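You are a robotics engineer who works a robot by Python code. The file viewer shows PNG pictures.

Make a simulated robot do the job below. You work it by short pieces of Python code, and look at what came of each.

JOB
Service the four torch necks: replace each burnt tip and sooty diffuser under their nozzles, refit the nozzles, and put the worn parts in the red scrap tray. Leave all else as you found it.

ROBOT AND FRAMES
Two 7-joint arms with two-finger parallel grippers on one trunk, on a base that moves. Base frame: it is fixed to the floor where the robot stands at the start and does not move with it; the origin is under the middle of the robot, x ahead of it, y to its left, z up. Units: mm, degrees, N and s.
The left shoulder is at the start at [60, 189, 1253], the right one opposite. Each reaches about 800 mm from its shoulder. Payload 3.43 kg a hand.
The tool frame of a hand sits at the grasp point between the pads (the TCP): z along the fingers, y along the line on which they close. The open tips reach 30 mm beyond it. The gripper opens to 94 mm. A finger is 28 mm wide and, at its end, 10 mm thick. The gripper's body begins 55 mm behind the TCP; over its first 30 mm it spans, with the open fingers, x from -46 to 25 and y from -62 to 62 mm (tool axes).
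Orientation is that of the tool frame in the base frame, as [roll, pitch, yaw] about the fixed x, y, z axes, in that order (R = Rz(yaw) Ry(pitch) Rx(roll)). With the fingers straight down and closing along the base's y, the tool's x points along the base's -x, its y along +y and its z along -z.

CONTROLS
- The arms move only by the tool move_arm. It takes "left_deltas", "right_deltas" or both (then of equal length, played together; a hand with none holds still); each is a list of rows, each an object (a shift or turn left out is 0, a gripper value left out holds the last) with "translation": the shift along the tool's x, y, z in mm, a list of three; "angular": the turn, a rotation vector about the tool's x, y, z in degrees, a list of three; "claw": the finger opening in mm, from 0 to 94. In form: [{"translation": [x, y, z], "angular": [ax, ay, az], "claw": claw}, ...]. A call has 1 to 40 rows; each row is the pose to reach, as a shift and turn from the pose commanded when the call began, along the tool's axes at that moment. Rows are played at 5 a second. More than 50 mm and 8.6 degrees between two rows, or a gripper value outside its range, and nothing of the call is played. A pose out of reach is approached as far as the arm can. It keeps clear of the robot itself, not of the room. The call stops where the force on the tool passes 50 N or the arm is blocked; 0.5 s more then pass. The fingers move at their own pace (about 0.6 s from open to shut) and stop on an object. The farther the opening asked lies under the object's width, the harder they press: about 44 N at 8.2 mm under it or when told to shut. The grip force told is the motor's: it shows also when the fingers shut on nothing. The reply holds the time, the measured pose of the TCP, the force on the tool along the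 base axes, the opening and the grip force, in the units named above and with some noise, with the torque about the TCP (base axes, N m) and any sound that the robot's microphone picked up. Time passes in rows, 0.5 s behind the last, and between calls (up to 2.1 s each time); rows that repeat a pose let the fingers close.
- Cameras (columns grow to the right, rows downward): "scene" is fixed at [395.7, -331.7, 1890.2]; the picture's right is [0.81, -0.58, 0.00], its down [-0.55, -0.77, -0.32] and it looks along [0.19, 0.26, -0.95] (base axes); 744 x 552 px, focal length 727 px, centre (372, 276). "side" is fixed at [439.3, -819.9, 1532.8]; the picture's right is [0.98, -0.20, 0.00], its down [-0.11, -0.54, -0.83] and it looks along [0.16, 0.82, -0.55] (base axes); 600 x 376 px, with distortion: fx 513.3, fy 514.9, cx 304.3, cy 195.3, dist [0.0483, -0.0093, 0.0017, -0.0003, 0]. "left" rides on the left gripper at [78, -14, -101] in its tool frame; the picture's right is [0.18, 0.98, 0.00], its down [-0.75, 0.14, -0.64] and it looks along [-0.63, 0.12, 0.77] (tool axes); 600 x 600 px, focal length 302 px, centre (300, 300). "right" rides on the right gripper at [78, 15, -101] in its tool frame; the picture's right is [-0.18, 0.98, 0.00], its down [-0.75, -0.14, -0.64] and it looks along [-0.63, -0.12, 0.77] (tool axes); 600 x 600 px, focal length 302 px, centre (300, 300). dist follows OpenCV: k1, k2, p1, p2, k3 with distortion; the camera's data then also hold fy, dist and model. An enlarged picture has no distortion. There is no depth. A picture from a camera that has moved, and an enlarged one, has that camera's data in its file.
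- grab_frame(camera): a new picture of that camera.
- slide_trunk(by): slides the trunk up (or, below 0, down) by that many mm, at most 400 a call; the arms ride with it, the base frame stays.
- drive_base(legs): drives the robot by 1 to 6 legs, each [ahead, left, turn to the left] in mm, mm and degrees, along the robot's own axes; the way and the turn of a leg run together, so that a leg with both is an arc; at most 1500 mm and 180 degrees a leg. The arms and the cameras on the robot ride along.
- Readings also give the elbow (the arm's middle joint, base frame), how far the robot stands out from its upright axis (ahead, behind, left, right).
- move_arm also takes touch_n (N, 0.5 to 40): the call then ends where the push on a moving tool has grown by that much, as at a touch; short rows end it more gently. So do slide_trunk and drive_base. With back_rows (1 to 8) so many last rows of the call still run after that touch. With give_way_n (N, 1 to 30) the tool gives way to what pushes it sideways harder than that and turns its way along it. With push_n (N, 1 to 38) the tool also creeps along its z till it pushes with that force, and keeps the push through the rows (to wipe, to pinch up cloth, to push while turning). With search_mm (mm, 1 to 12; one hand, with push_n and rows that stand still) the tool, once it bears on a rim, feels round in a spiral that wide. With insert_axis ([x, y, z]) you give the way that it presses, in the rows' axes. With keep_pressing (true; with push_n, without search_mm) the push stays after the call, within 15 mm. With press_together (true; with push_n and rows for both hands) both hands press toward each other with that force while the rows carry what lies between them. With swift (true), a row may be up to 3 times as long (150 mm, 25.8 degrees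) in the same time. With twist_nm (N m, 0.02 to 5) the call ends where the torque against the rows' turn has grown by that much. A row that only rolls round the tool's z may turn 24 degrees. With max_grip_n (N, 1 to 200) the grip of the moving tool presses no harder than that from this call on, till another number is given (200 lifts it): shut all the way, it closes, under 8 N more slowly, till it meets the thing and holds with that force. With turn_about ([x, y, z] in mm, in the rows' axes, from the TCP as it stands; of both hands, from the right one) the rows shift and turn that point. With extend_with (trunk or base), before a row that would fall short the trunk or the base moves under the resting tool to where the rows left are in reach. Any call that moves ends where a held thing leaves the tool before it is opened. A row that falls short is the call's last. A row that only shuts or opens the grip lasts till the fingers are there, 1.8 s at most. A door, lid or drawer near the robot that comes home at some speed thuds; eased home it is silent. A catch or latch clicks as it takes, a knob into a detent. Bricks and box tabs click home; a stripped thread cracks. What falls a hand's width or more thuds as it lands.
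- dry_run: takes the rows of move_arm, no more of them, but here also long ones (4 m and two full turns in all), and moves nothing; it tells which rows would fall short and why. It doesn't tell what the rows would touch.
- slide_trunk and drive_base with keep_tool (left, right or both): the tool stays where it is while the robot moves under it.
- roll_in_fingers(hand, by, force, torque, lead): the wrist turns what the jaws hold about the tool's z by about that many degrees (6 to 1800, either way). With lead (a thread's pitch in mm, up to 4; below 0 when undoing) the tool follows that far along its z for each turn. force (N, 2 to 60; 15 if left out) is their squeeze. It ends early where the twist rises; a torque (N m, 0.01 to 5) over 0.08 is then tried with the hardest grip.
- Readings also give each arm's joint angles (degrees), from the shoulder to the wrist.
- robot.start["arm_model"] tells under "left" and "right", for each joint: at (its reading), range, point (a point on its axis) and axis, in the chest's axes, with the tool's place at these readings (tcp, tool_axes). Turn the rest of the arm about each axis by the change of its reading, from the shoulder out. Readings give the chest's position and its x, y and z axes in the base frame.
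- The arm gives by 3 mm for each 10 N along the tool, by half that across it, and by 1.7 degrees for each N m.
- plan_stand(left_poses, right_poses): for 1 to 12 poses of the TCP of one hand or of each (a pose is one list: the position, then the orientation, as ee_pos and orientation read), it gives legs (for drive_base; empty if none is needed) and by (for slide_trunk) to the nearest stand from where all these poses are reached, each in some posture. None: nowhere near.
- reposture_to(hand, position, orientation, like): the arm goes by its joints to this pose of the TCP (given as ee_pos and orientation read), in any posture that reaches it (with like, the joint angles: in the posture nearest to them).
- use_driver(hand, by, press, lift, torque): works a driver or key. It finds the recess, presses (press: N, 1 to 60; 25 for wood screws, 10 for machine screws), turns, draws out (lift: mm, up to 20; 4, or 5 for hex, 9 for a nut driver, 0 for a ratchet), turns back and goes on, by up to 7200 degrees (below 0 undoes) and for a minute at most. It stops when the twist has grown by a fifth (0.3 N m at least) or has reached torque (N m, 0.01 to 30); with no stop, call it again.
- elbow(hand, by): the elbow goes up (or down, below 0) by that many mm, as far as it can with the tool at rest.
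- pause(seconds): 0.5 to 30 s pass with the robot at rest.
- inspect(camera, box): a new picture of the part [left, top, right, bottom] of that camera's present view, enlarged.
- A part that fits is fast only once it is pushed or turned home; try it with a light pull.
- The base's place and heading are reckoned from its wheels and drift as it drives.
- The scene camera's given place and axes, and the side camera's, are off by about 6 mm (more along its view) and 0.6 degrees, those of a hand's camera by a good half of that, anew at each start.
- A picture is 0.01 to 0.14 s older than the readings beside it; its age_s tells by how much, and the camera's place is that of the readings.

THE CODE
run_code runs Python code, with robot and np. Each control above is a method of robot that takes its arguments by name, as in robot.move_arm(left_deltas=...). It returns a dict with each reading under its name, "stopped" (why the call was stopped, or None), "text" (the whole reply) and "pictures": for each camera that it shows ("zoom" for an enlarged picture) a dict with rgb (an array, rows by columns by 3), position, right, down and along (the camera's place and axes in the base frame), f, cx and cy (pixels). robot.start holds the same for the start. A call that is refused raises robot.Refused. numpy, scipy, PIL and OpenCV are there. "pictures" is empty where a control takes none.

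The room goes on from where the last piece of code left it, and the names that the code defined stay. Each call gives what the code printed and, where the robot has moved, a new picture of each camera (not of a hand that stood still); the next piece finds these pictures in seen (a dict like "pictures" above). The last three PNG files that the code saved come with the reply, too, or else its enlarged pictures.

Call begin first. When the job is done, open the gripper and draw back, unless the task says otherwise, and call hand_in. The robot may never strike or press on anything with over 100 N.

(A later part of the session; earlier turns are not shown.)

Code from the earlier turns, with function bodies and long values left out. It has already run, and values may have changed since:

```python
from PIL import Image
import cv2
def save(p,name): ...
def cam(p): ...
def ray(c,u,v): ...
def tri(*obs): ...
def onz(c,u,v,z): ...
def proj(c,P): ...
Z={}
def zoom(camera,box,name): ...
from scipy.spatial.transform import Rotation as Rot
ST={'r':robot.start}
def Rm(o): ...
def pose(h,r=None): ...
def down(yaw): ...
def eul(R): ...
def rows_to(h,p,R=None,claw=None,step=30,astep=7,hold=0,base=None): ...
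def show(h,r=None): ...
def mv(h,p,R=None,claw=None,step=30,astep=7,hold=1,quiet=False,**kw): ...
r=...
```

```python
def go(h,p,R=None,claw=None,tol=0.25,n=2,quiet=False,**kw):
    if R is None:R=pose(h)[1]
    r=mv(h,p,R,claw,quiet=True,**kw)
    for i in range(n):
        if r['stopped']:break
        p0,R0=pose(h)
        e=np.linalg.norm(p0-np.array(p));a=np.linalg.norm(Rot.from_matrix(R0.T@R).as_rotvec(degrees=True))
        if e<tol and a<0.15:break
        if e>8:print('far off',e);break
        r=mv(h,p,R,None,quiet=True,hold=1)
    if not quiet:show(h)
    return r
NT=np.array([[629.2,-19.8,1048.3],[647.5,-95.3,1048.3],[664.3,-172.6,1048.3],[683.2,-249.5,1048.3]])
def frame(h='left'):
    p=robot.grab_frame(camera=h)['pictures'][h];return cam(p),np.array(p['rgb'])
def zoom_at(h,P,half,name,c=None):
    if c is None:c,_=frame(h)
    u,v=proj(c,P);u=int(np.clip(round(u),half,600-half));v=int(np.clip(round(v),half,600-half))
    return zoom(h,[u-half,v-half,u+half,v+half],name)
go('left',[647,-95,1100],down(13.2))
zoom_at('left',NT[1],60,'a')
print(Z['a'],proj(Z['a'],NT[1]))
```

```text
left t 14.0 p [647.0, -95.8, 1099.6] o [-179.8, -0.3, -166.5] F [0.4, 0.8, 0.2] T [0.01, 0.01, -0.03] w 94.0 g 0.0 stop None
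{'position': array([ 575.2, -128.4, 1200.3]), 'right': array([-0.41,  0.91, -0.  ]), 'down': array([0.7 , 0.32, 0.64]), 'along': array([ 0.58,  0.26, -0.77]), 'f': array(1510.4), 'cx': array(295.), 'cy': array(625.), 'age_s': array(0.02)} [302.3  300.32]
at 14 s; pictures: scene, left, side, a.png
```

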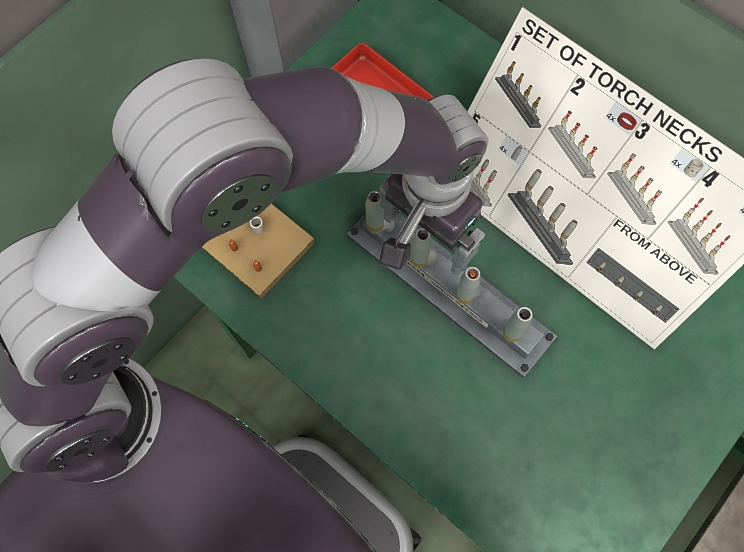

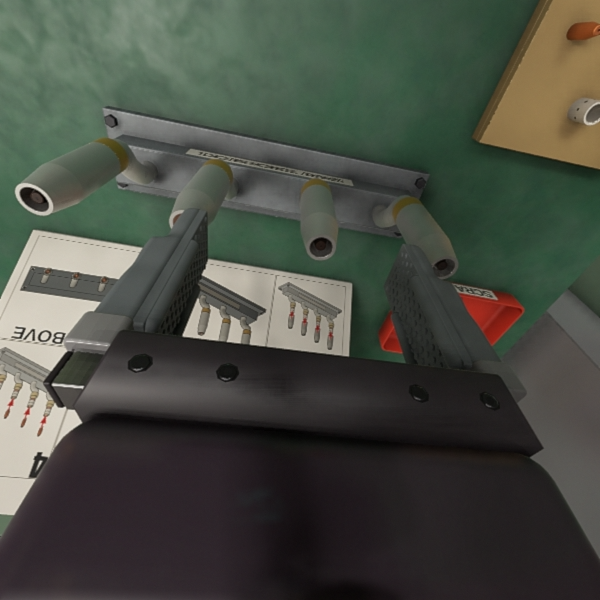

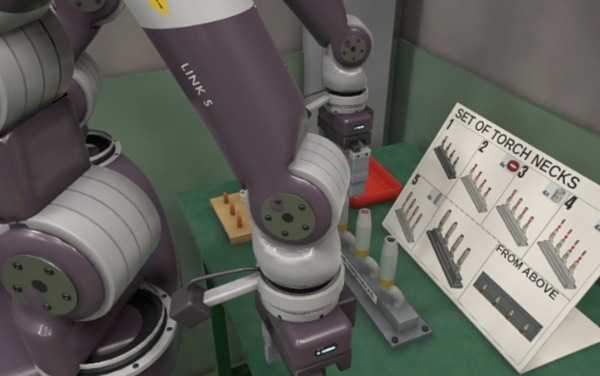

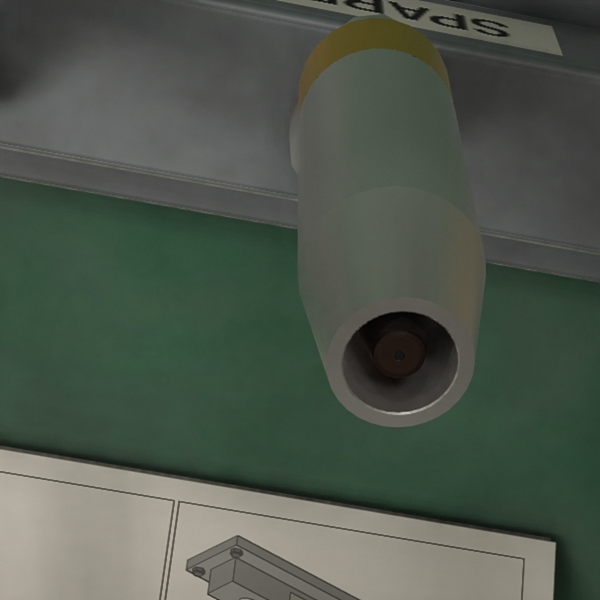

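```python
P2=onz(Z['a'],400,361,1048.3);print(P2)
NT=NT+(P2-NT[1]);print(NT)
OBS=[]
def snap(h,P,half=50):
    c,_=frame(h)
    u,v=proj(c,P)
    if not(20<u<580 and 20<v<580):return None
    u=int(np.clip(round(u),half,600-half));v=int(np.clip(round(v),half,600-half))
    p=robot.inspect(camera=h,box=[u-half,v-half,u+half,v+half])['pictures']['zoom']
    return cam(p),np.array(p['rgb'])
def collect(ids):
    for i in ids:
        s=snap('left',NT[i])
        if s:OBS.append(dict(i=i,c=s[0],im=s[1],pose=pose('left')))
collect([1,3])
for yaw,dz in [(-45,0),(-100,0),(13,40),(70,0),(125,0)]:
    mv('left',NT[1]+[0,0,52+dz],down(yaw),hold=3)
    collect([1])
def sheet(ims,name,cols=3,size=300):
    ims=[cv2.resize(np.ascontiguousarray(i).astype(np.uint8),(size,size),interpolation=cv2.INTER_AREA) for i in ims]
    while len(ims)%cols:ims.append(np.zeros_like(ims[0]))
    Image.fromarray(np.vstack([np.hstack(ims[k:k+cols]) for k in range(0,len(ims),cols)])).save(name)
sheet([o['im'] for o in OBS],'a.png',4)
```

```text
[ 649.89  -81.95 1048.3 ]
[[ 631.59   -6.45 1048.3 ]
 [ 649.89  -81.95 1048.3 ]
 [ 666.69 -159.25 1048.3 ]
 [ 685.59 -236.15 1048.3 ]]
left t 16.5 p [650.4, -80.9, 1100.9] o [179.8, 0.1, 134.9] F [0.4, -0.3, -0.2] T [-0.04, 0.01, 0.01] w 94.0 g 0.2 stop None
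left t 18.8 p [648.3, -82.1, 1101.7] o [-180.0, 0.0, 80.3] F [-0.2, 0.2, 0.3] T [0.01, -0.02, -0.02] w 94.0 g 0.1 stop None
left t 22.9 p [650.2, -82.3, 1138.6] o [180.0, -0.1, -167.2] F [-0.7, -0.2, -0.4] T [0.01, 0.0, 0.0] w 94.0 g 0.0 stop None
left t 25.4 p [650.1, -82.3, 1101.3] o [179.9, 0.0, -110.1] F [-0.1, -0.2, 0.1] T [0.0, 0.0, 0.01] w 94.0 g 0.0 stop None
left t 27.7 p [651.2, -82.1, 1099.6] o [-179.9, -0.1, -54.8] F [-0.9, -0.4, -1.4] T [-0.02, -0.02, -0.01] w 94.0 g 0.0 stop None
at 28 s; pictures: scene, left, side, a.png
```

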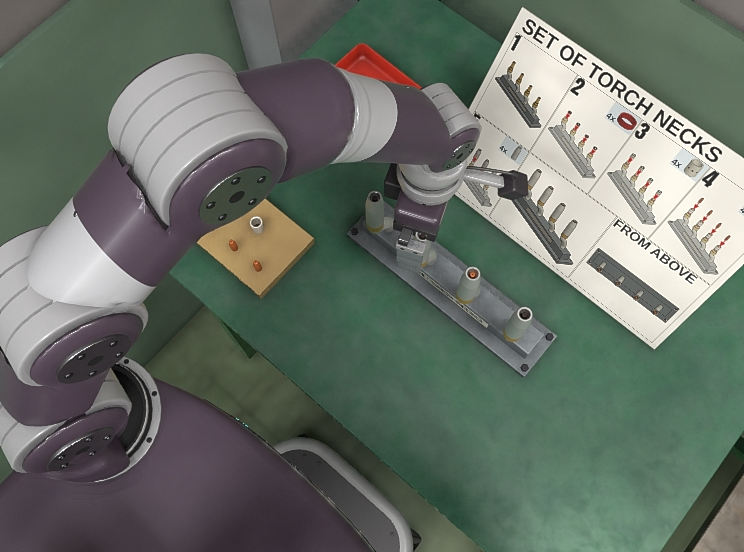

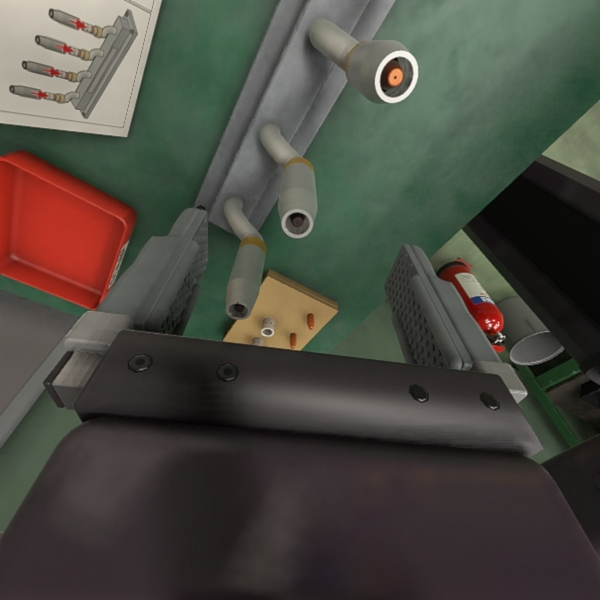

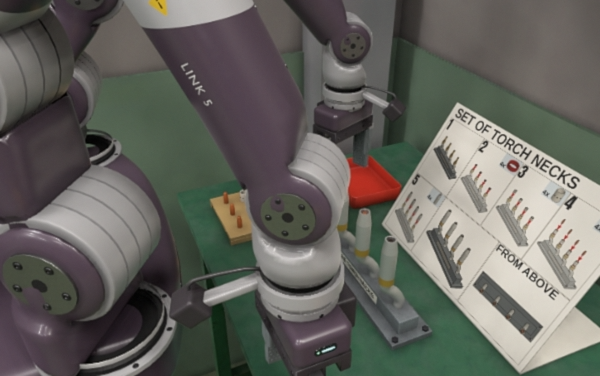

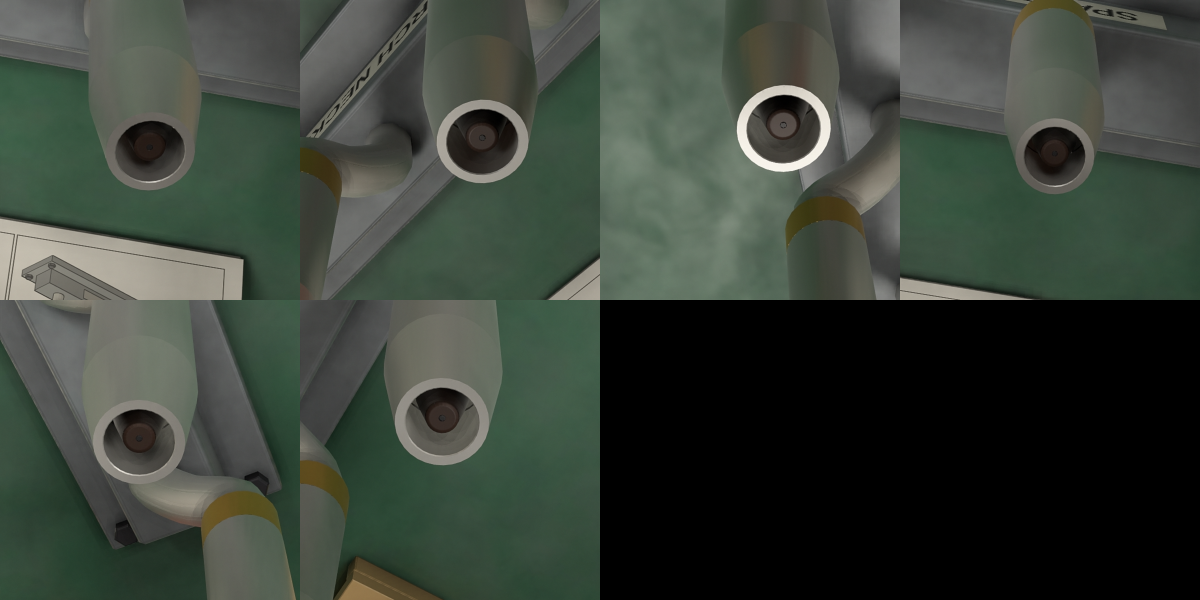

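```python
collect([0,2])
for i,yaw,off,ids in [(2,100,[0,0,60],[1,2,3]),(3,60,[0,0,52],[3]),(3,13,[-30,0,60],[3]),(3,-60,[0,0,52],[2,3]),(2,13,[0,0,52],[2]),(0,13,[0,0,52],[0]),(0,-70,[0,0,60],[0,1]),(0,100,[0,0,52],[0,1]),(0,13,[40,-20,70],[0,1])]:
    mv('left',NT[i]+off,down(yaw),hold=3,quiet=True)
    collect(ids)
from scipy.ndimage import map_coordinates,gaussian_filter
from scipy.optimize import least_squares
def projn(c,P):
    q=np.array(P,float)-c['position'];z=q@c['along']
    return np.stack([c['cx']+c['f']*(q@c['right'])/z,c['cy']+c['f']*(q@c['down'])/z],-1)
TH=np.linspace(0,2*np.pi,72,endpoint=False)
def circ(P,r,th=TH): return np.array(P)+r*np.stack([np.cos(th),np.sin(th),0*th],-1)
def ring_find(c,im,P,ri,ro,search=70):
    g=gaussian_filter(im.astype(float).mean(2),1.5);g=np.log(g+15)
    ctr=proj(c,P)
    mid=projn(c,circ(P,(ri+ro)/2));inn=projn(c,circ(P,ri-0.7));out=projn(c,circ(P,ro+0.7))
    best=None
    d=np.mgrid[-search:search+1:2,-search:search+1:2].reshape(2,-1).T
    def s(pts):
        q=pts[None]+d[:,None];return map_coordinates(g,[q[...,1],q[...,0]],order=1,mode='nearest')
    m=s(mid);sc=np.clip(m-s(inn),-.3,.3).mean(1)+np.clip(m-s(out),-.3,.3).mean(1)-m.std(1)
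    k=sc.argmax();uv=ctr+d[k]
    return onz(c,*uv,P[2])
def ring_edges(c,im,P,r,sign,w=0.7):
    g=gaussian_filter(im.astype(float).mean(2),0.8)
    rs=np.linspace(r-w,r+w,41)
    pts=np.stack([projn(c,circ(P,x)) for x in rs],1)
    v=map_coordinates(g,[pts[...,1],pts[...,0]],order=1,mode='nearest')
    dv=sign*np.gradient(v,axis=1)
    k=dv[:,2:-2].argmax(1)+2;a=dv[np.arange(len(k)),k]
    ok=a>max(0.6,0.15*np.median(a))
    return pts[np.arange(len(k)),k][ok]
def ring_fit(c,im,P,ri,ro):
    P=ring_find(c,im,P,ri,ro)
    for w in (0.9,0.5):
        E=[ring_edges(c,im,P,ri,1,w),ring_edges(c,im,P,ro,-1,w)]
        W=[np.array([onz(c,*e,P[2]) for e in x]) for x in E]
        def f(x):return np.concatenate([np.linalg.norm(W[k][:,:2]-x[:2],axis=1)-x[2+k] for k in (0,1)])
        s=least_squares(f,[P[0],P[1],ri,ro],loss='cauchy',f_scale=0.07)
        P=np.array([s.x[0],s.x[1],P[2]]);ri,ro=s.x[2:]
    return P,ri,ro,E,np.median(abs(s.fun))
ims=[]
for o in OBS:
    P,ri,ro,E,e=ring_fit(o['c'],o['im'],NT[o['i']],6.7,8.5);o['uv']=proj(o['c'],P);o['E']=E
    print(o['i'],P,round(ri,2),round(ro,2),round(e,3))
    im=o['im'].copy()
    for x in (ri,ro):cv2.polylines(im,[projn(o['c'],circ(P,x)).round().astype(np.int32)],True,(255,0,0),1)
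    ims.append(im)
sheet(ims,'a.png',6,220)
```

```text
1 [ 650.13  -81.84 1048.3 ] 6.56 8.51 0.027
1 [ 652.4   -76.12 1048.3 ] 6.7 8.5 0.036
1 [ 656.1   -77.75 1048.3 ] 6.73 8.5 0.021
1 [ 650.84  -80.25 1048.3 ] 6.63 8.55 0.033
1 [ 651.7  -83.4 1048.3] 6.57 8.48 0.038
1 [ 654.73  -84.94 1048.3 ] 6.63 8.5 0.041
0 [ 637.24  -11.77 1048.3 ] 6.54 8.58 0.041
2 [ 672.37 -158.73 1048.3 ] 6.79 8.55 0.025
1 [ 654.41  -90.5  1048.3 ] 6.54 8.54 0.035
2 [ 672.07 -163.52 1048.3 ] 6.59 8.49 0.04
3 [ 689.84 -237.08 1048.3 ] 6.6 8.53 0.014
3 [ 687.24 -239.14 1048.3 ] 6.54 8.45 0.044
3 [ 685.68 -235.48 1048.3 ] 6.6 8.47 0.042
2 [ 670.73 -158.94 1048.3 ] 6.58 8.47 0.02
3 [ 688.17 -232.16 1048.3 ] 6.67 8.44 0.024
2 [ 668.15 -158.2  1048.3 ] 6.6 8.47 0.041
0 [ 631.89   -2.51 1048.3 ] 6.58 8.47 0.051
0 [ 635.59    0.22 1048.3 ] 6.77 8.52 0.018
1 [ 653.26  -73.18 1048.3 ] 6.69 8.5 0.024
0 [ 635.2    -6.36 1048.3 ] 6.63 8.51 0.044
1 [ 652.99  -80.06 1048.3 ] 6.61 8.55 0.018
0 [ 634.82   -3.36 1048.3 ] 6.61 8.52 0.038
1 [ 652.54  -77.14 1048.3 ] 6.66 8.51 0.044
at 53 s; pictures: scene, left, side, a.png
```

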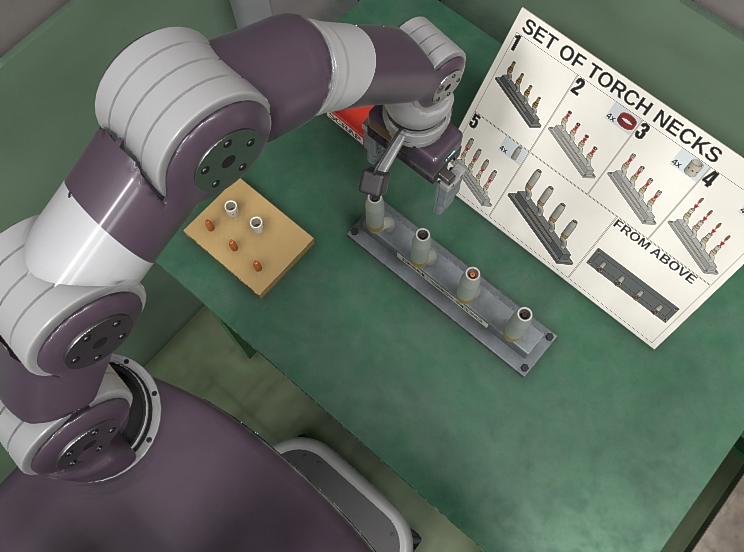

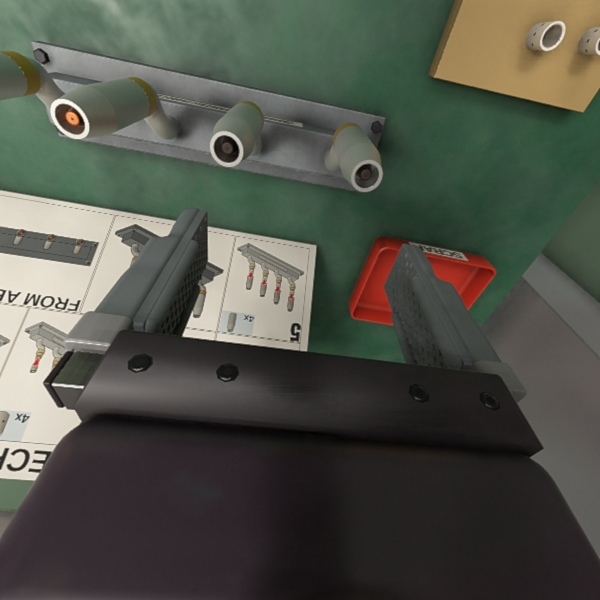

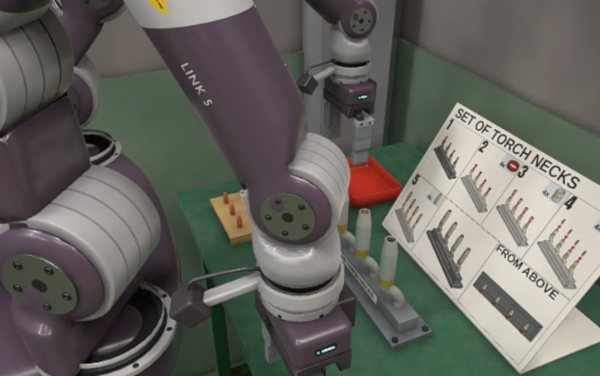

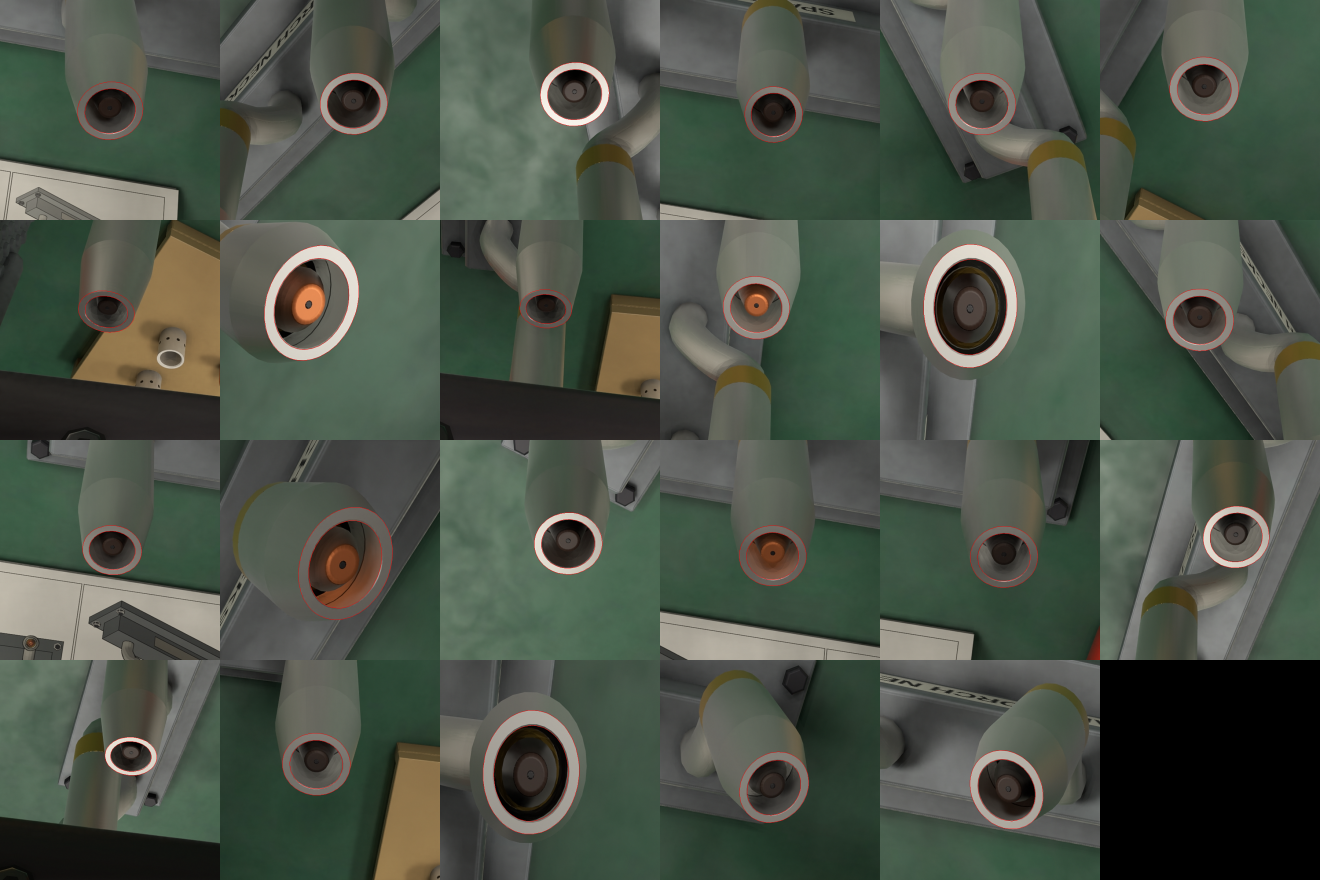

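```python
def corr(c,x):
    M=np.stack([c['right'],c['down'],c['along']],1)
    U,_,Vt=np.linalg.svd(M);M=U@Vt
    d=dict(c);d['position']=c['position']+M@x[:3]
    M2=M@Rot.from_rotvec(x[3:6],degrees=True).as_matrix()
    d['right'],d['down'],d['along']=M2.T
    if len(x)>6:d['f']=c['f']*(1+x[6]/100)
    return d
def res(x,nf):
    r=[]
    P=x[nf:].reshape(4,3)
    for o in OBS:
        c=corr(o['c'],x[:nf]);dist=(P[o['i']]-c['position'])@c['along']
        r+=list((proj(c,P[o['i']])-o['uv'])*dist/c['f'])
    return np.concatenate([r,x[:3]/3*0.15,x[3:6]/0.35*0.15,x[6:nf]*0.15])
for nf in (7,6):
    s=least_squares(res,np.concatenate([np.zeros(nf),NT.ravel()]),args=(nf,))
    print(s.x[:nf]);print(s.x[nf:].reshape(4,3));print(np.sqrt(np.mean(s.fun[:2*len(OBS)]**2)))
print(s.fun[:2*len(OBS)].reshape(-1,2).T)
XL=s.x[:6];NT2=s.x[6:].reshape(4,3);print(np.diff(NT2,axis=0),np.linalg.norm(np.diff(NT2,axis=0),axis=1))
```

```text
[-2.12  3.88 -4.13 -0.53 -0.07  0.43 -2.84]
[[ 636.05   -2.84 1049.44]
 [ 654.38  -80.64 1048.85]
 [ 672.22 -158.85 1047.89]
 [ 690.62 -236.66 1048.75]]
0.51035283943828
[-1.3   0.87 -5.17 -0.67 -0.33  0.37]
[[ 636.12   -3.01 1045.96]
 [ 654.46  -80.69 1045.27]
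 [ 672.22 -158.82 1044.41]
 [ 690.6  -236.75 1045.26]]
0.5396057266636276
[[ 0.74 -0.77 -0.01  0.16 -0.13 -0.76 -0.5  -0.57  0.11  0.54  0.3  -0.25
  -0.17  0.31  0.64 -0.15 -0.23  0.39  0.63  0.21 -0.03  0.14 -0.6 ]
 [ 0.08  0.58 -0.44 -0.1  -0.35 -0.13  0.26 -0.09  0.95  0.75  1.02 -0.23
  -0.92  0.83  1.24 -0.67  0.33 -0.02 -0.57 -0.33 -0.63 -0.83 -0.72]]
[[ 18.34 -77.68  -0.69]
 [ 17.77 -78.13  -0.86]
 [ 18.38 -77.93   0.85]] [79.82 80.13 80.07]
at 53 s; pictures: none, as the robot has not moved
```

```python
def res2(x,use):
    r=[];P=x[6:18].reshape(4,3);e=x[18:]*use
    for o in OBS:
        c=corr(o['c'],x[:6]);p0,R0=o['pose']
        # extra: wrist tilt fixed in base frame about the wrist point
        Q=Rot.from_rotvec([e[3],e[4],0],degrees=True).as_matrix();w=p0+[0,0,205]
        c['position']=w+Q@(c['position']-w)
        for k in('right','down','along'):c[k]=Q@c[k]
        q=P[o['i']]-c['position'];dist=q@c['along'];xy=np.array([q@c['right'],q@c['down']])/dist
        xy=xy*(1+e[0]/100+e[1]/10*(xy@xy))+np.array([e[2],e[5]])/100
        r+=list((xy*c['f']+[c['cx'],c['cy']]-o['uv'])*dist/c['f'])
    return np.concatenate([r,x[:3]/3*0.15,x[3:6]/0.35*0.15,x[18:]*0.03])
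for use in ([1,1,0,0,0,0],[0,0,0,1,1,0],[1,1,1,0,0,1],[1,1,1,1,1,1]):
    s=least_squares(res2,np.concatenate([np.zeros(6),NT.ravel(),np.zeros(6)]),args=(np.array(use),))
    print(use,s.x[:6],s.x[18:],np.sqrt(np.mean(s.fun[:2*len(OBS)]**2)));print(s.x[6:18])
for o in OBS:
    c=corr(o['c'],XL);print(o['i'],o['pose'][0],eul(o['pose'][1]),onz(c,*o['uv'],NT2[o['i'],2])[:2]-NT2[o['i'],:2],o['c']['age_s'])
```

```text
[1, 1, 0, 0, 0, 0] [-2.31  8.04  0.73 -0.77  0.    0.45] [-8.26 -0.34  0.    0.    0.    0.  ] 0.47734583724425317
[ 636.03   -2.79 1057.12  654.28  -80.63 1056.56  672.25 -158.88 1055.45
  690.58 -236.69 1056.56]
[0, 0, 0, 1, 1, 0] [ 0.25  0.87 -5.25 -0.76 -0.73  0.04] [-0.    0.   -0.    0.47  2.    0.  ] 0.44565330352553123
[ 626.77   -0.74 1047.17  645.1   -78.37 1045.76  663.18 -156.61 1044.94
  681.3  -234.47 1045.5 ]
[1, 1, 1, 0, 0, 1] [-2.46  8.28  1.12 -0.14 -0.29  0.49] [-8.73 -0.33 -0.54 -0.    0.   -1.37] 0.4744425366198511
[ 636.04   -2.82 1058.64  654.26  -80.65 1058.1   672.25 -158.88 1056.82
  690.58 -236.74 1058.1 ]
[1, 1, 1, 1, 1, 1] [-0.97  6.96 -0.76 -0.04 -0.4   0.17] [-6.33 -0.22 -0.02  0.79  0.93 -1.19] 0.4209457168985826
[ 631.76    0.7  1056.25  650.09  -76.96 1054.98  668.28 -155.26 1053.84
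  686.42 -233.13 1054.87]
1 [ 647.   -95.8 1099.6] [-179.8   -0.3 -166.5] [ 0.21 -0.72] 0.022
1 [ 650.4  -80.9 1100.9] [179.8   0.1 134.9] [-0.08  0.99] 0.043
1 [ 648.3  -82.1 1101.7] [180.    0.   80.3] [ 0.03 -0.48] 0.032
1 [ 650.2  -82.3 1138.6] [-180.    -0.1 -167.2] [ 0.15 -0.11] 0.046
1 [ 650.1  -82.3 1101.3] [ 179.9    0.  -110.1] [-0.06  0.4 ] 0.033
1 [ 651.2  -82.1 1099.6] [-179.9   -0.1  -54.8] [-0.63 -0.44] 0.022
0 [ 651.2  -82.1 1099.6] [-179.9   -0.1  -54.8] [-0.13 -0.64] 0.022
2 [ 651.2  -82.1 1099.6] [-179.9   -0.1  -54.8] [-0.47 -0.36] 0.022
1 [ 665.3 -157.5 1110.3] [-179.8    0.3  -80.3] [ 0.5  -1.21] 0.048
2 [ 665.3 -157.5 1110.3] [-179.8    0.3  -80.3] [ 0.77 -0.57] 0.048
3 [ 665.3 -157.5 1110.3] [-179.8    0.3  -80.3] [ 0.56 -0.62] 0.048
3 [ 687.6 -238.2 1098.9] [-179.9    0.  -119.7] [-0.15  0.32] 0.039
3 [ 654.1 -235.1 1109.7] [-180.     0.1 -167.2] [0.97 0.54] 0.029
2 [ 685.5 -235.7 1098.7] [-179.5   -0.2  120.1] [-0.78  0.22] 0.048
3 [ 685.5 -235.7 1098.7] [-179.5   -0.2  120.1] [-1.4   0.61] 0.048
2 [ 667.1 -159.7 1100.5] [-179.9    0.1 -166.9] [0.63 0.43] 0.033
0 [ 634.4   -5.5 1099.3] [-179.9    0.  -167. ] [-0.43  0.07] 0.024
0 [ 628.8   -7.1 1109.4] [180.   -0.1 110. ] [-0.33 -0.22] 0.043
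1 [ 628.8   -7.1 1109.4] [180.   -0.1 110. ] [-0.17 -1.01] 0.043
0 [ 631.7   -5.8 1099.3] [-179.7    0.1  -80.2] [0.08 0.42] 0.048
1 [ 631.7   -5.8 1099.3] [-179.7    0.1  -80.2] [-0.21  0.44] 0.048
0 [ 672.3  -27.2 1118.7] [-180.    -0.2 -166.8] [0.75 0.3 ] 0.032
1 [ 672.3  -27.2 1118.7] [-180.    -0.2 -166.8] [0.41 0.72] 0.032
at 53 s; pictures: none, as the robot has not moved
```

```python
NT=NT2.copy();NT[:,2]=1045.2
def lsnap(P,half=50):
    s=snap('left',P,half);return corr(s[0],XL),s[1]
def unwarp(c,im,P,z0,z1,w=25,ppm=6,grid=True):
    d=np.array(P[:2])-c['position'][:2];d/=np.linalg.norm(d);e=np.array([d[1],-d[0],0])
    zs=np.arange(z1,z0,-1/ppm);xs=np.arange(-w,w,1/ppm)
    pts=np.array([P[0],P[1],0])+xs[None,:,None]*e+zs[:,None,None]*np.array([0,0,1])
    uv=projn(c,pts).astype(np.float32)
    out=cv2.remap(np.ascontiguousarray(im),uv[...,0],uv[...,1],cv2.INTER_LINEAR)
    out=(255*(out/255.)**0.7).astype(np.uint8)
    if grid:
        for z in range(int(np.ceil(z0/5)*5),int(z1),5):
            y=int((z1-z)*ppm);cv2.line(out,(0,y),(12 if z%10 else 22,y),(255,255,0),1);cv2.line(out,(int(w*ppm)-3,y),(int(w*ppm)+3,y),(255,255,0),1)
            if z%10==0:cv2.putText(out,str(z),(24,y+4),0,0.4,(255,255,0),1)
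        for x in range(-int(w//5*5),int(w),5):
            u=int((x+w)*ppm);cv2.line(out,(u,0),(u,8 if x%10 else 16),(255,255,0),1)
    return out
# tilt the hand so that its camera looks from the side
def tilt(yaw,t): return Rot.from_euler('z',yaw,degrees=True).as_matrix()@Rot.from_euler('y',-t,degrees=True).as_matrix()@np.diag([-1.,1,-1])
mv('left',[600,-10,1120],down(13.2))
mv('left',[570,-18,1060],tilt(13.2,35),hold=3)
c,im=lsnap(NT[0]-[0,0,50],110)
Image.fromarray(im).save('a.png')
Image.fromarray(unwarp(c,im,NT[0],930,1060)).save('b.png')
```

```text
left t 54.4 p [598.5, -9.7, 1118.7] o [-180.0, 0.0, -166.8] F [0.3, 0.0, 0.1] T [0.02, -0.05, -0.03] w 94.0 g 0.1 stop None
left t 55.8 p [578.7, -16.8, 1075.3] o [-179.8, 26.5, -166.7] F [0.2, -0.5, -0.2] T [0.01, 0.01, 0.03] w 94.0 g 0.1 stop None
at 56 s; pictures: scene, left, side, a.png, b.png
```

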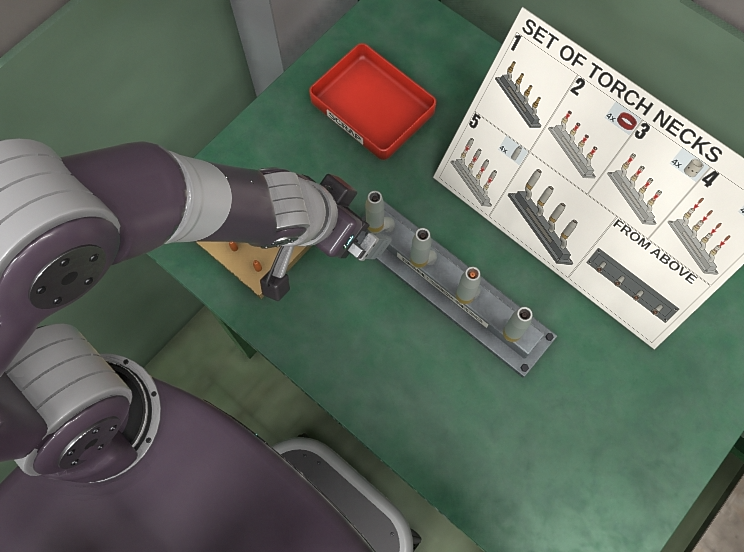

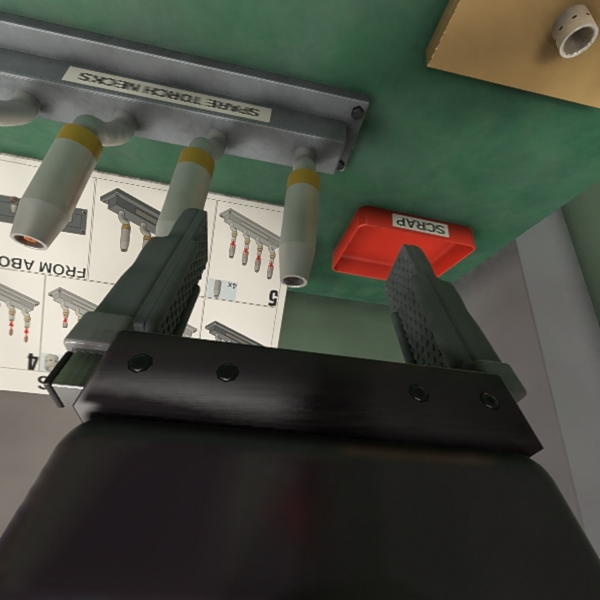

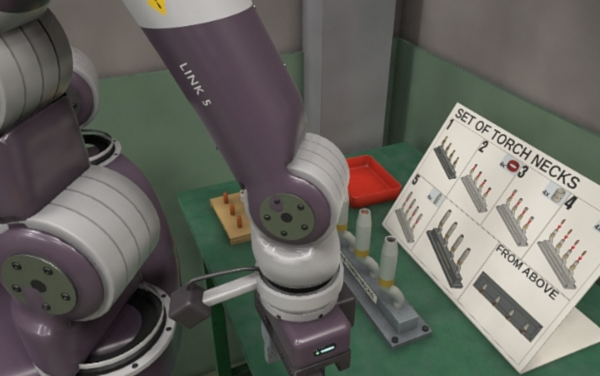

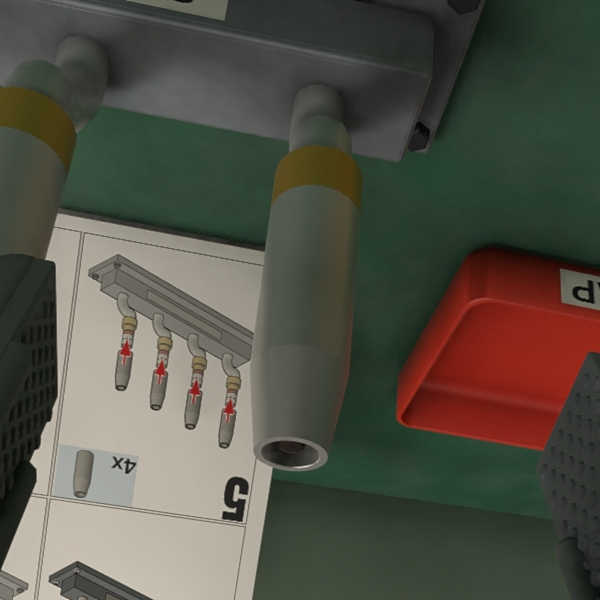

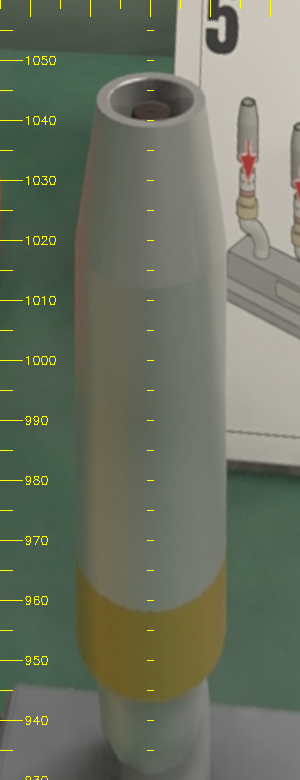

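```python
print(ST['r']['text'])
n0=len(OBS)
collect([0,2])
mv('left',[610,-130,1090],tilt(13.2,25),hold=4)
collect([1,2,3])
c,im=frame();Image.fromarray(im).save('c.png')
for o in OBS[n0:]:
    c=corr(o['c'],XL)
    P,ri,ro,E,e=ring_fit(c,o['im'],NT[o['i']]-[0,0,1],6.6,8.5);o['uv']=proj(c,P);print(o['i'],P,ri,ro,e)
    im=o['im'].copy()
    for x in (ri,ro):cv2.polylines(im,[projn(c,circ(P,x)).round().astype(np.int32)],True,(255,0,0),1)
    o['ov']=im
sheet([o['ov'] for o in OBS[n0:]],'a.png',3)
```

```text
clock: 55.8
left_ee_pos: [578.7, -16.8, 1075.3]
left_orientation: [-179.8, 26.5, -166.7]
left_contact_force: [0.2, -0.5, -0.2]
left_wrist_torque: [0.01, 0.01, 0.03]
left_width: 94.0
left_grasp_force: 0.1
left_joint angles: [-4.8, -19.0, 70.7, 98.9, -32.4, 3.4, 36.5]
left_elbow: [327.2, -62.2, 1478.3]
left hand out of reach, approached as far as the arm can: row 4 (row 4: joint 2 at its end (1 is at the shoulder); short by 3.0 mm and 2.0 degrees)
right_ee_pos: [498.4, -518.5, 1130.6]
right_orientation: [179.9, -0.2, -166.4]
right_contact_force: [0.6, -0.6, 0.1]
right_wrist_torque: [0.0, 0.03, -0.02]
right_width: 94.0
right_grasp_force: 0.1
right_joint angles: [36.7, -13.3, 26.2, 139.0, 0.0, 28.1, -36.8]
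right_elbow: [352.9, -457.2, 1558.2]
left joints allow a turn about the tool's z of: [340.0, -150.0]
trunk travel left (down, up): [-829.0, 161.0]
robot x, y, heading: [220.1, -273.0, 13.8]
stands out: [435.0, 264.0, 265.0, 365.0]
chest position: [220.8, -274.2, 1256.0]
chest axes: [[0.9723, 0.2337, -0.0009], [-0.2337, 0.9723, 0.0003], [0.0009, -0.0001, 1.0]]
left t 57.4 p [609.2, -131.1, 1093.9] o [180.0, 24.9, -166.8] F [-0.2, 0.3, -0.2] T [0.02, 0.07, 0.0] w 94.0 g 0.0 stop None
0 [ 635.22   -3.41 1044.2 ] 7.120676238505209 9.04736137113626 0.0399493943938225
1 [ 655.06  -80.51 1044.2 ] 7.001208896226243 8.927927466104368 0.04577121893504277
2 [ 673.05 -159.06 1044.2 ] 7.1759264635160305 9.049050273134608 0.04878027019876363
3 [ 690.61 -237.29 1044.2 ] 7.020910991659678 8.934620622608678 0.05853604221593178
at 57 s; pictures: scene, left, side, c.png, a.png
```

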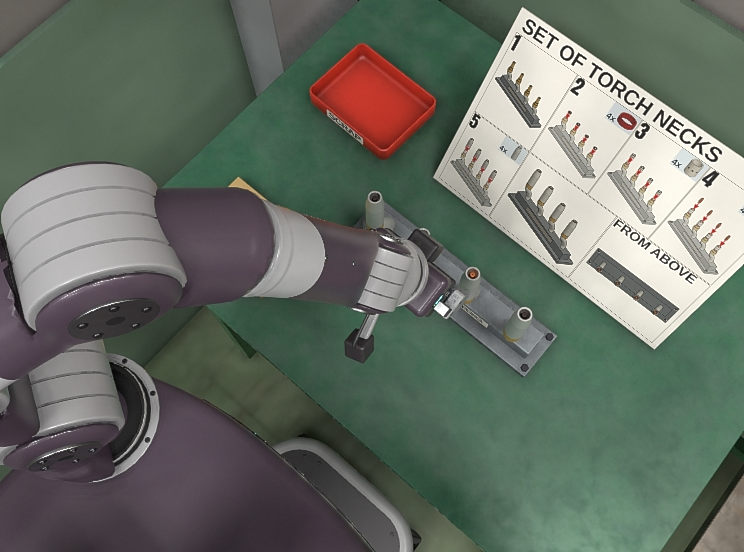

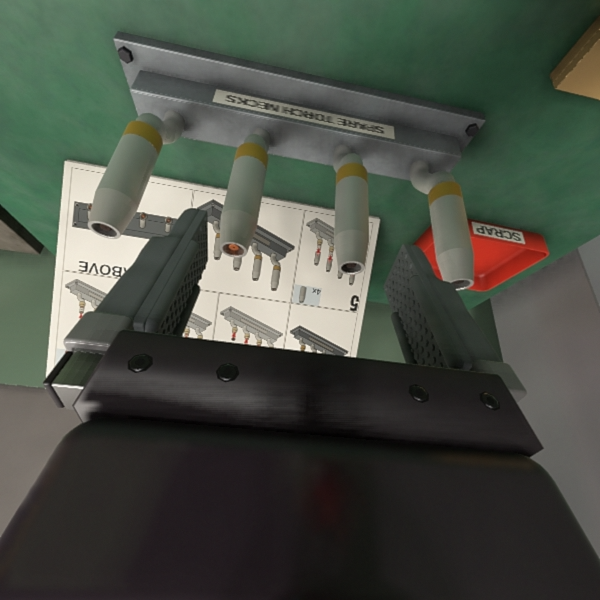

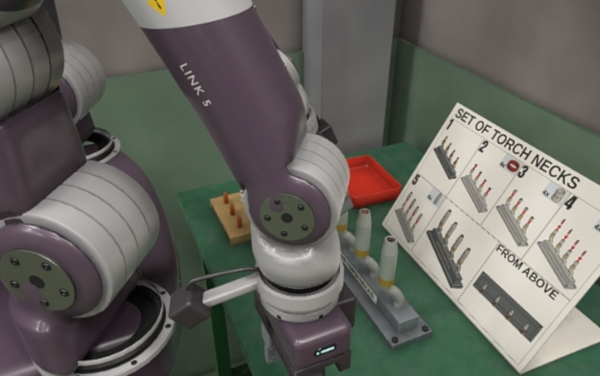

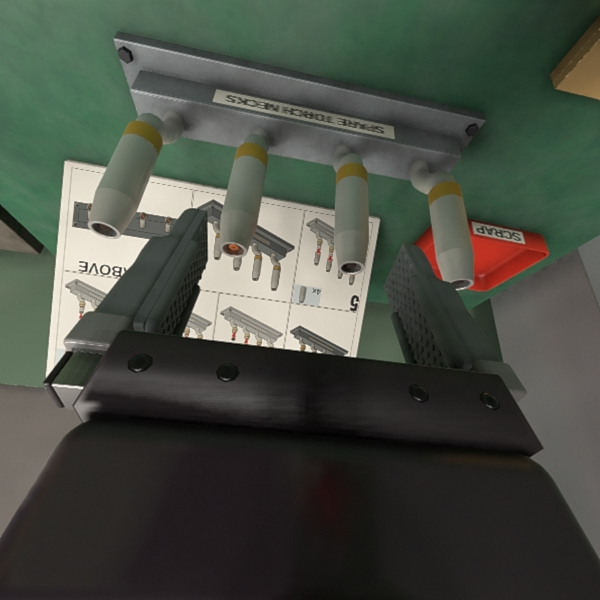

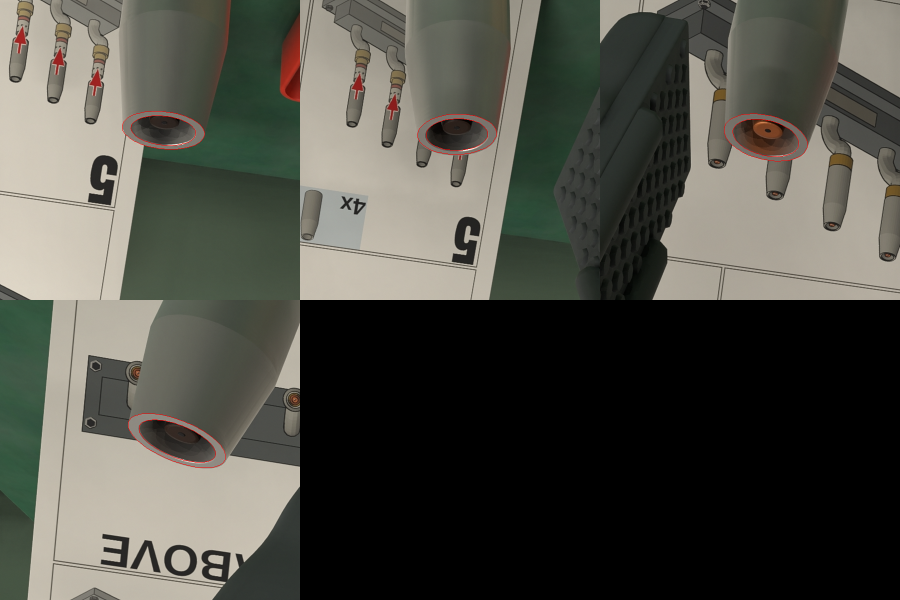

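```python
s=least_squares(res,np.concatenate([np.zeros(6),NT.ravel()]),args=(6,))
XL=s.x[:6];NT=s.x[6:].reshape(4,3).copy();print(XL,NT,np.sqrt(np.mean(s.fun[:2*len(OBS)]**2)))
ZT=NT[:,2].mean();NT[:,2]=ZT
YAW=13.2
mv('left',NT[0]+[0,0,60],down(YAW),claw=50,hold=2)
go('left',NT[0]+[0,0,40],down(YAW))
def see_nozzle(i,z=None):
    P0=NT[i].copy()
    if z is not None:P0[2]=z
    c,im=lsnap(P0)
    P,ri,ro,E,e=ring_fit(c,im,P0,7,9)
    return P,ri,ro,c,im
P,ri,ro,c,im=see_nozzle(0);print(P,ri,ro,P-pose('left')[0])
```

```text
[-1.36 -0.39 -3.17 -0.54 -0.3   0.38] [[ 636.11   -2.94 1042.71]
 [ 654.47  -80.73 1042.6 ]
 [ 672.2  -158.91 1042.51]
 [ 690.62 -236.74 1042.48]] 0.5289287174935922
left t 59.1 p [638.1, -0.3, 1099.8] o [-179.9, 0.0, -167.0] F [-0.5, -0.3, -0.7] T [0.0, -0.01, 0.0] w 50.1 g 0.1 stop None
left t 61.0 p [635.6, -1.3, 1080.3] o [179.6, 0.2, -167.0] F [-0.2, -0.7, -0.1] T [0.0, -0.02, 0.0] w 50.1 g 0.0 stop None
[ 634.7    -3.68 1042.58] 6.95652019518875 8.960811135992573 [ -0.9   -2.38 -37.72]
at 61 s; pictures: scene, left, side, 140_zoom.png
```

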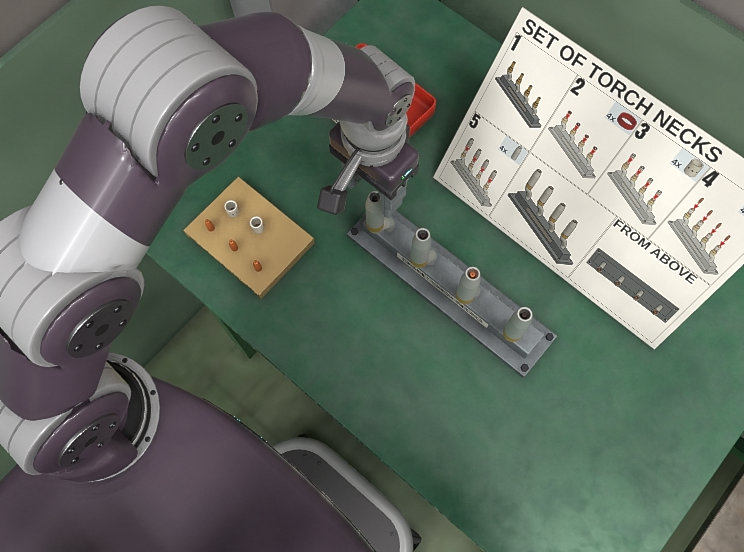

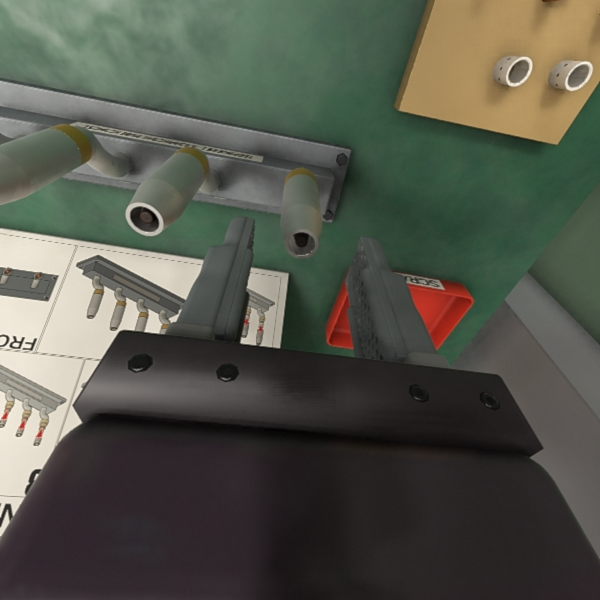

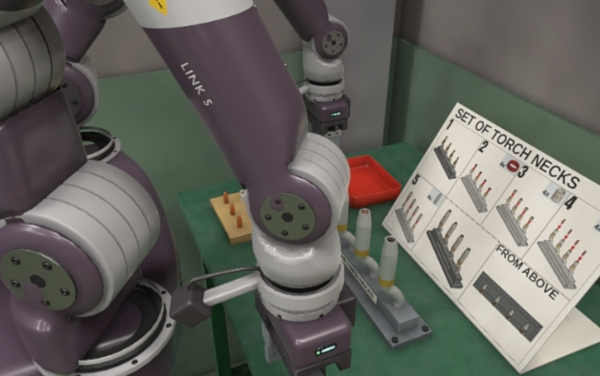

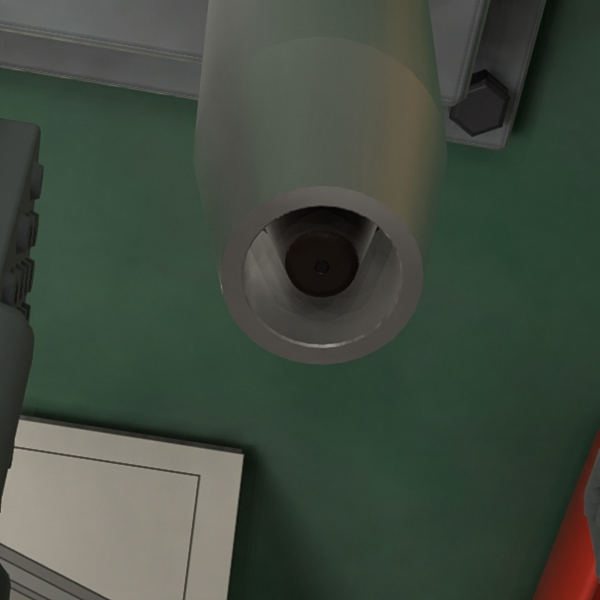

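```python
def step(h,d,w=(0,0,0),n=1,hold=1,claw=None,**kw):
    p0,R0=pose(h);t=R0.T@np.array(d,float);ww=R0.T@np.array(w,float)
    rows=[{'translation':(t*min(i,n)/n).tolist(),'angular':(ww*min(i,n)/n).tolist()} for i in range(1,n+hold+1)]
    if claw is not None:
        for x in rows:x['claw']=float(claw)
    r=robot.move_arm(**{h+'_deltas':rows},**kw);ST['r']=r;return r
def rep():
    P,ri,ro,c,im=see_nozzle(0);p,R=pose('left')
    print('  p',p,'o',eul(R),'seen',P[:2],'rel',(P-p)[:2],'chest',ST['r']['chest position'][2],ST['r']['left_joint angles'])
ST['r']=robot.pause(seconds=1);rep()
for d in [(0,0,0),(0,-1,0),(0,-1,0),(0,-1,0),(0,1,0),(0,1,0),(1,0,0),(1,0,0),(-1,0,0),(-1,0,0),(0,0,1),(0,0,1),(0,0,-1)]:
    step('left',d);print(d,pose('left')[0]);ST['r']=robot.pause(seconds=0.6);rep()
```

```text
p [ 635.4   -1.4 1080.3] o [ 179.6    0.1 -167. ] seen [634.68  -3.62] rel [-0.72 -2.22] chest 1261.0 [-3.2, 29.9, 16.1, 97.6, -0.5, 36.2, 3.1]
(0, 0, 0) [ 635.4   -1.4 1080.3]
  p [ 635.4   -1.4 1080.3] o [ 179.6    0.1 -167. ] seen [634.67  -3.62] rel [-0.73 -2.22] chest 1261.0 [-3.2, 29.9, 16.1, 97.6, -0.5, 36.2, 3.1]
(0, -1, 0) [ 636.1   -4.1 1081.9]
  p [ 636.1   -4.  1081.9] o [ 179.6    0.1 -167. ] seen [635.24  -3.14] rel [-0.86  0.86] chest 1261.0 [-3.4, 29.9, 16.1, 97.5, -0.5, 36.3, 3.3]
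(0, -1, 0) [ 635.9   -4.3 1082. ]
  p [ 635.8   -4.3 1082. ] o [ 179.6    0.1 -167. ] seen [635.32  -3.07] rel [-0.48  1.23] chest 1261.0 [-3.4, 29.9, 16.1, 97.5, -0.5, 36.3, 3.3]
(0, -1, 0) [ 635.    -6.4 1081.3]
  p [ 634.9   -6.4 1081.4] o [ 179.6    0.1 -167. ] seen [636.33  -2.14] rel [1.43 4.26] chest 1261.0 [-3.7, 29.7, 16.1, 97.7, -0.5, 36.3, 3.6]
(0, 1, 0) [ 634.9   -6.4 1081.4]
  p [ 634.9   -6.4 1081.4] o [ 179.6    0.1 -167. ] seen [636.3   -2.06] rel [1.4  4.34] chest 1261.0 [-3.7, 29.7, 16.1, 97.7, -0.5, 36.3, 3.6]
(0, 1, 0) [ 635.2   -4.8 1082.3]
  p [ 635.3   -5.  1082.3] o [ 179.6    0.1 -167. ] seen [635.78  -3.31] rel [0.48 1.69] chest 1261.0 [-3.5, 29.7, 16.1, 97.7, -0.5, 36.3, 3.4]
(1, 0, 0) [ 635.8   -4.4 1082.9]
  p [ 635.9   -4.4 1082.8] o [ 179.6    0.1 -167. ] seen [635.08  -1.77] rel [-0.82  2.63] chest 1261.0 [-3.5, 29.9, 16.1, 97.4, -0.5, 36.4, 3.4]
(1, 0, 0) [ 636.2   -3.7 1081.6]
  p [ 636.3   -3.7 1081.6] o [ 179.6    0.1 -167. ] seen [636.2   -3.77] rel [-0.1  -0.07] chest 1261.0 [-3.4, 30.1, 16.1, 97.3, -0.5, 36.3, 3.3]
(-1, 0, 0) [ 636.3   -3.7 1081.6]
  p [ 636.3   -3.7 1081.6] o [ 179.6    0.1 -167. ] seen [636.21  -3.77] rel [-0.09 -0.07] chest 1261.0 [-3.4, 30.1, 16.1, 97.3, -0.5, 36.3, 3.3]
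(-1, 0, 0) [ 635.5   -3.8 1081.4]
  p [ 635.5   -3.9 1081.4] o [ 179.6    0.1 -167. ] seen [635.76  -1.46] rel [0.26 2.44] chest 1261.0 [-3.4, 29.9, 16.2, 97.6, -0.5, 36.2, 3.3]
(0, 0, 1) [ 635.2   -4.2 1081.6]
  p [ 635.2   -4.1 1081.6] o [ 179.6    0.1 -167. ] seen [635.85  -1.39] rel [0.65 2.71] chest 1261.0 [-3.4, 29.8, 16.2, 97.6, -0.5, 36.2, 3.3]
(0, 0, 1) [ 635.7   -3.4 1084.2]
  p [ 635.8   -3.3 1084.1] o [ 179.6    0.1 -167. ] seen [635.47  -3.31] rel [-0.33 -0.01] chest 1261.0 [-3.3, 29.6, 16.1, 97.6, -0.5, 36.5, 3.3]
(0, 0, -1) [ 634.5   -4.1 1082.5]
  p [ 634.5   -4.1 1082.5] o [ 179.6    0.1 -167. ] seen [635.4   -3.65] rel [0.9  0.45] chest 1261.0 [-3.4, 29.6, 16.1, 97.7, -0.5, 36.3, 3.3]
at 77 s; pictures: scene, side, 188_zoom.png, 192_zoom.png, 196_zoom.png
```

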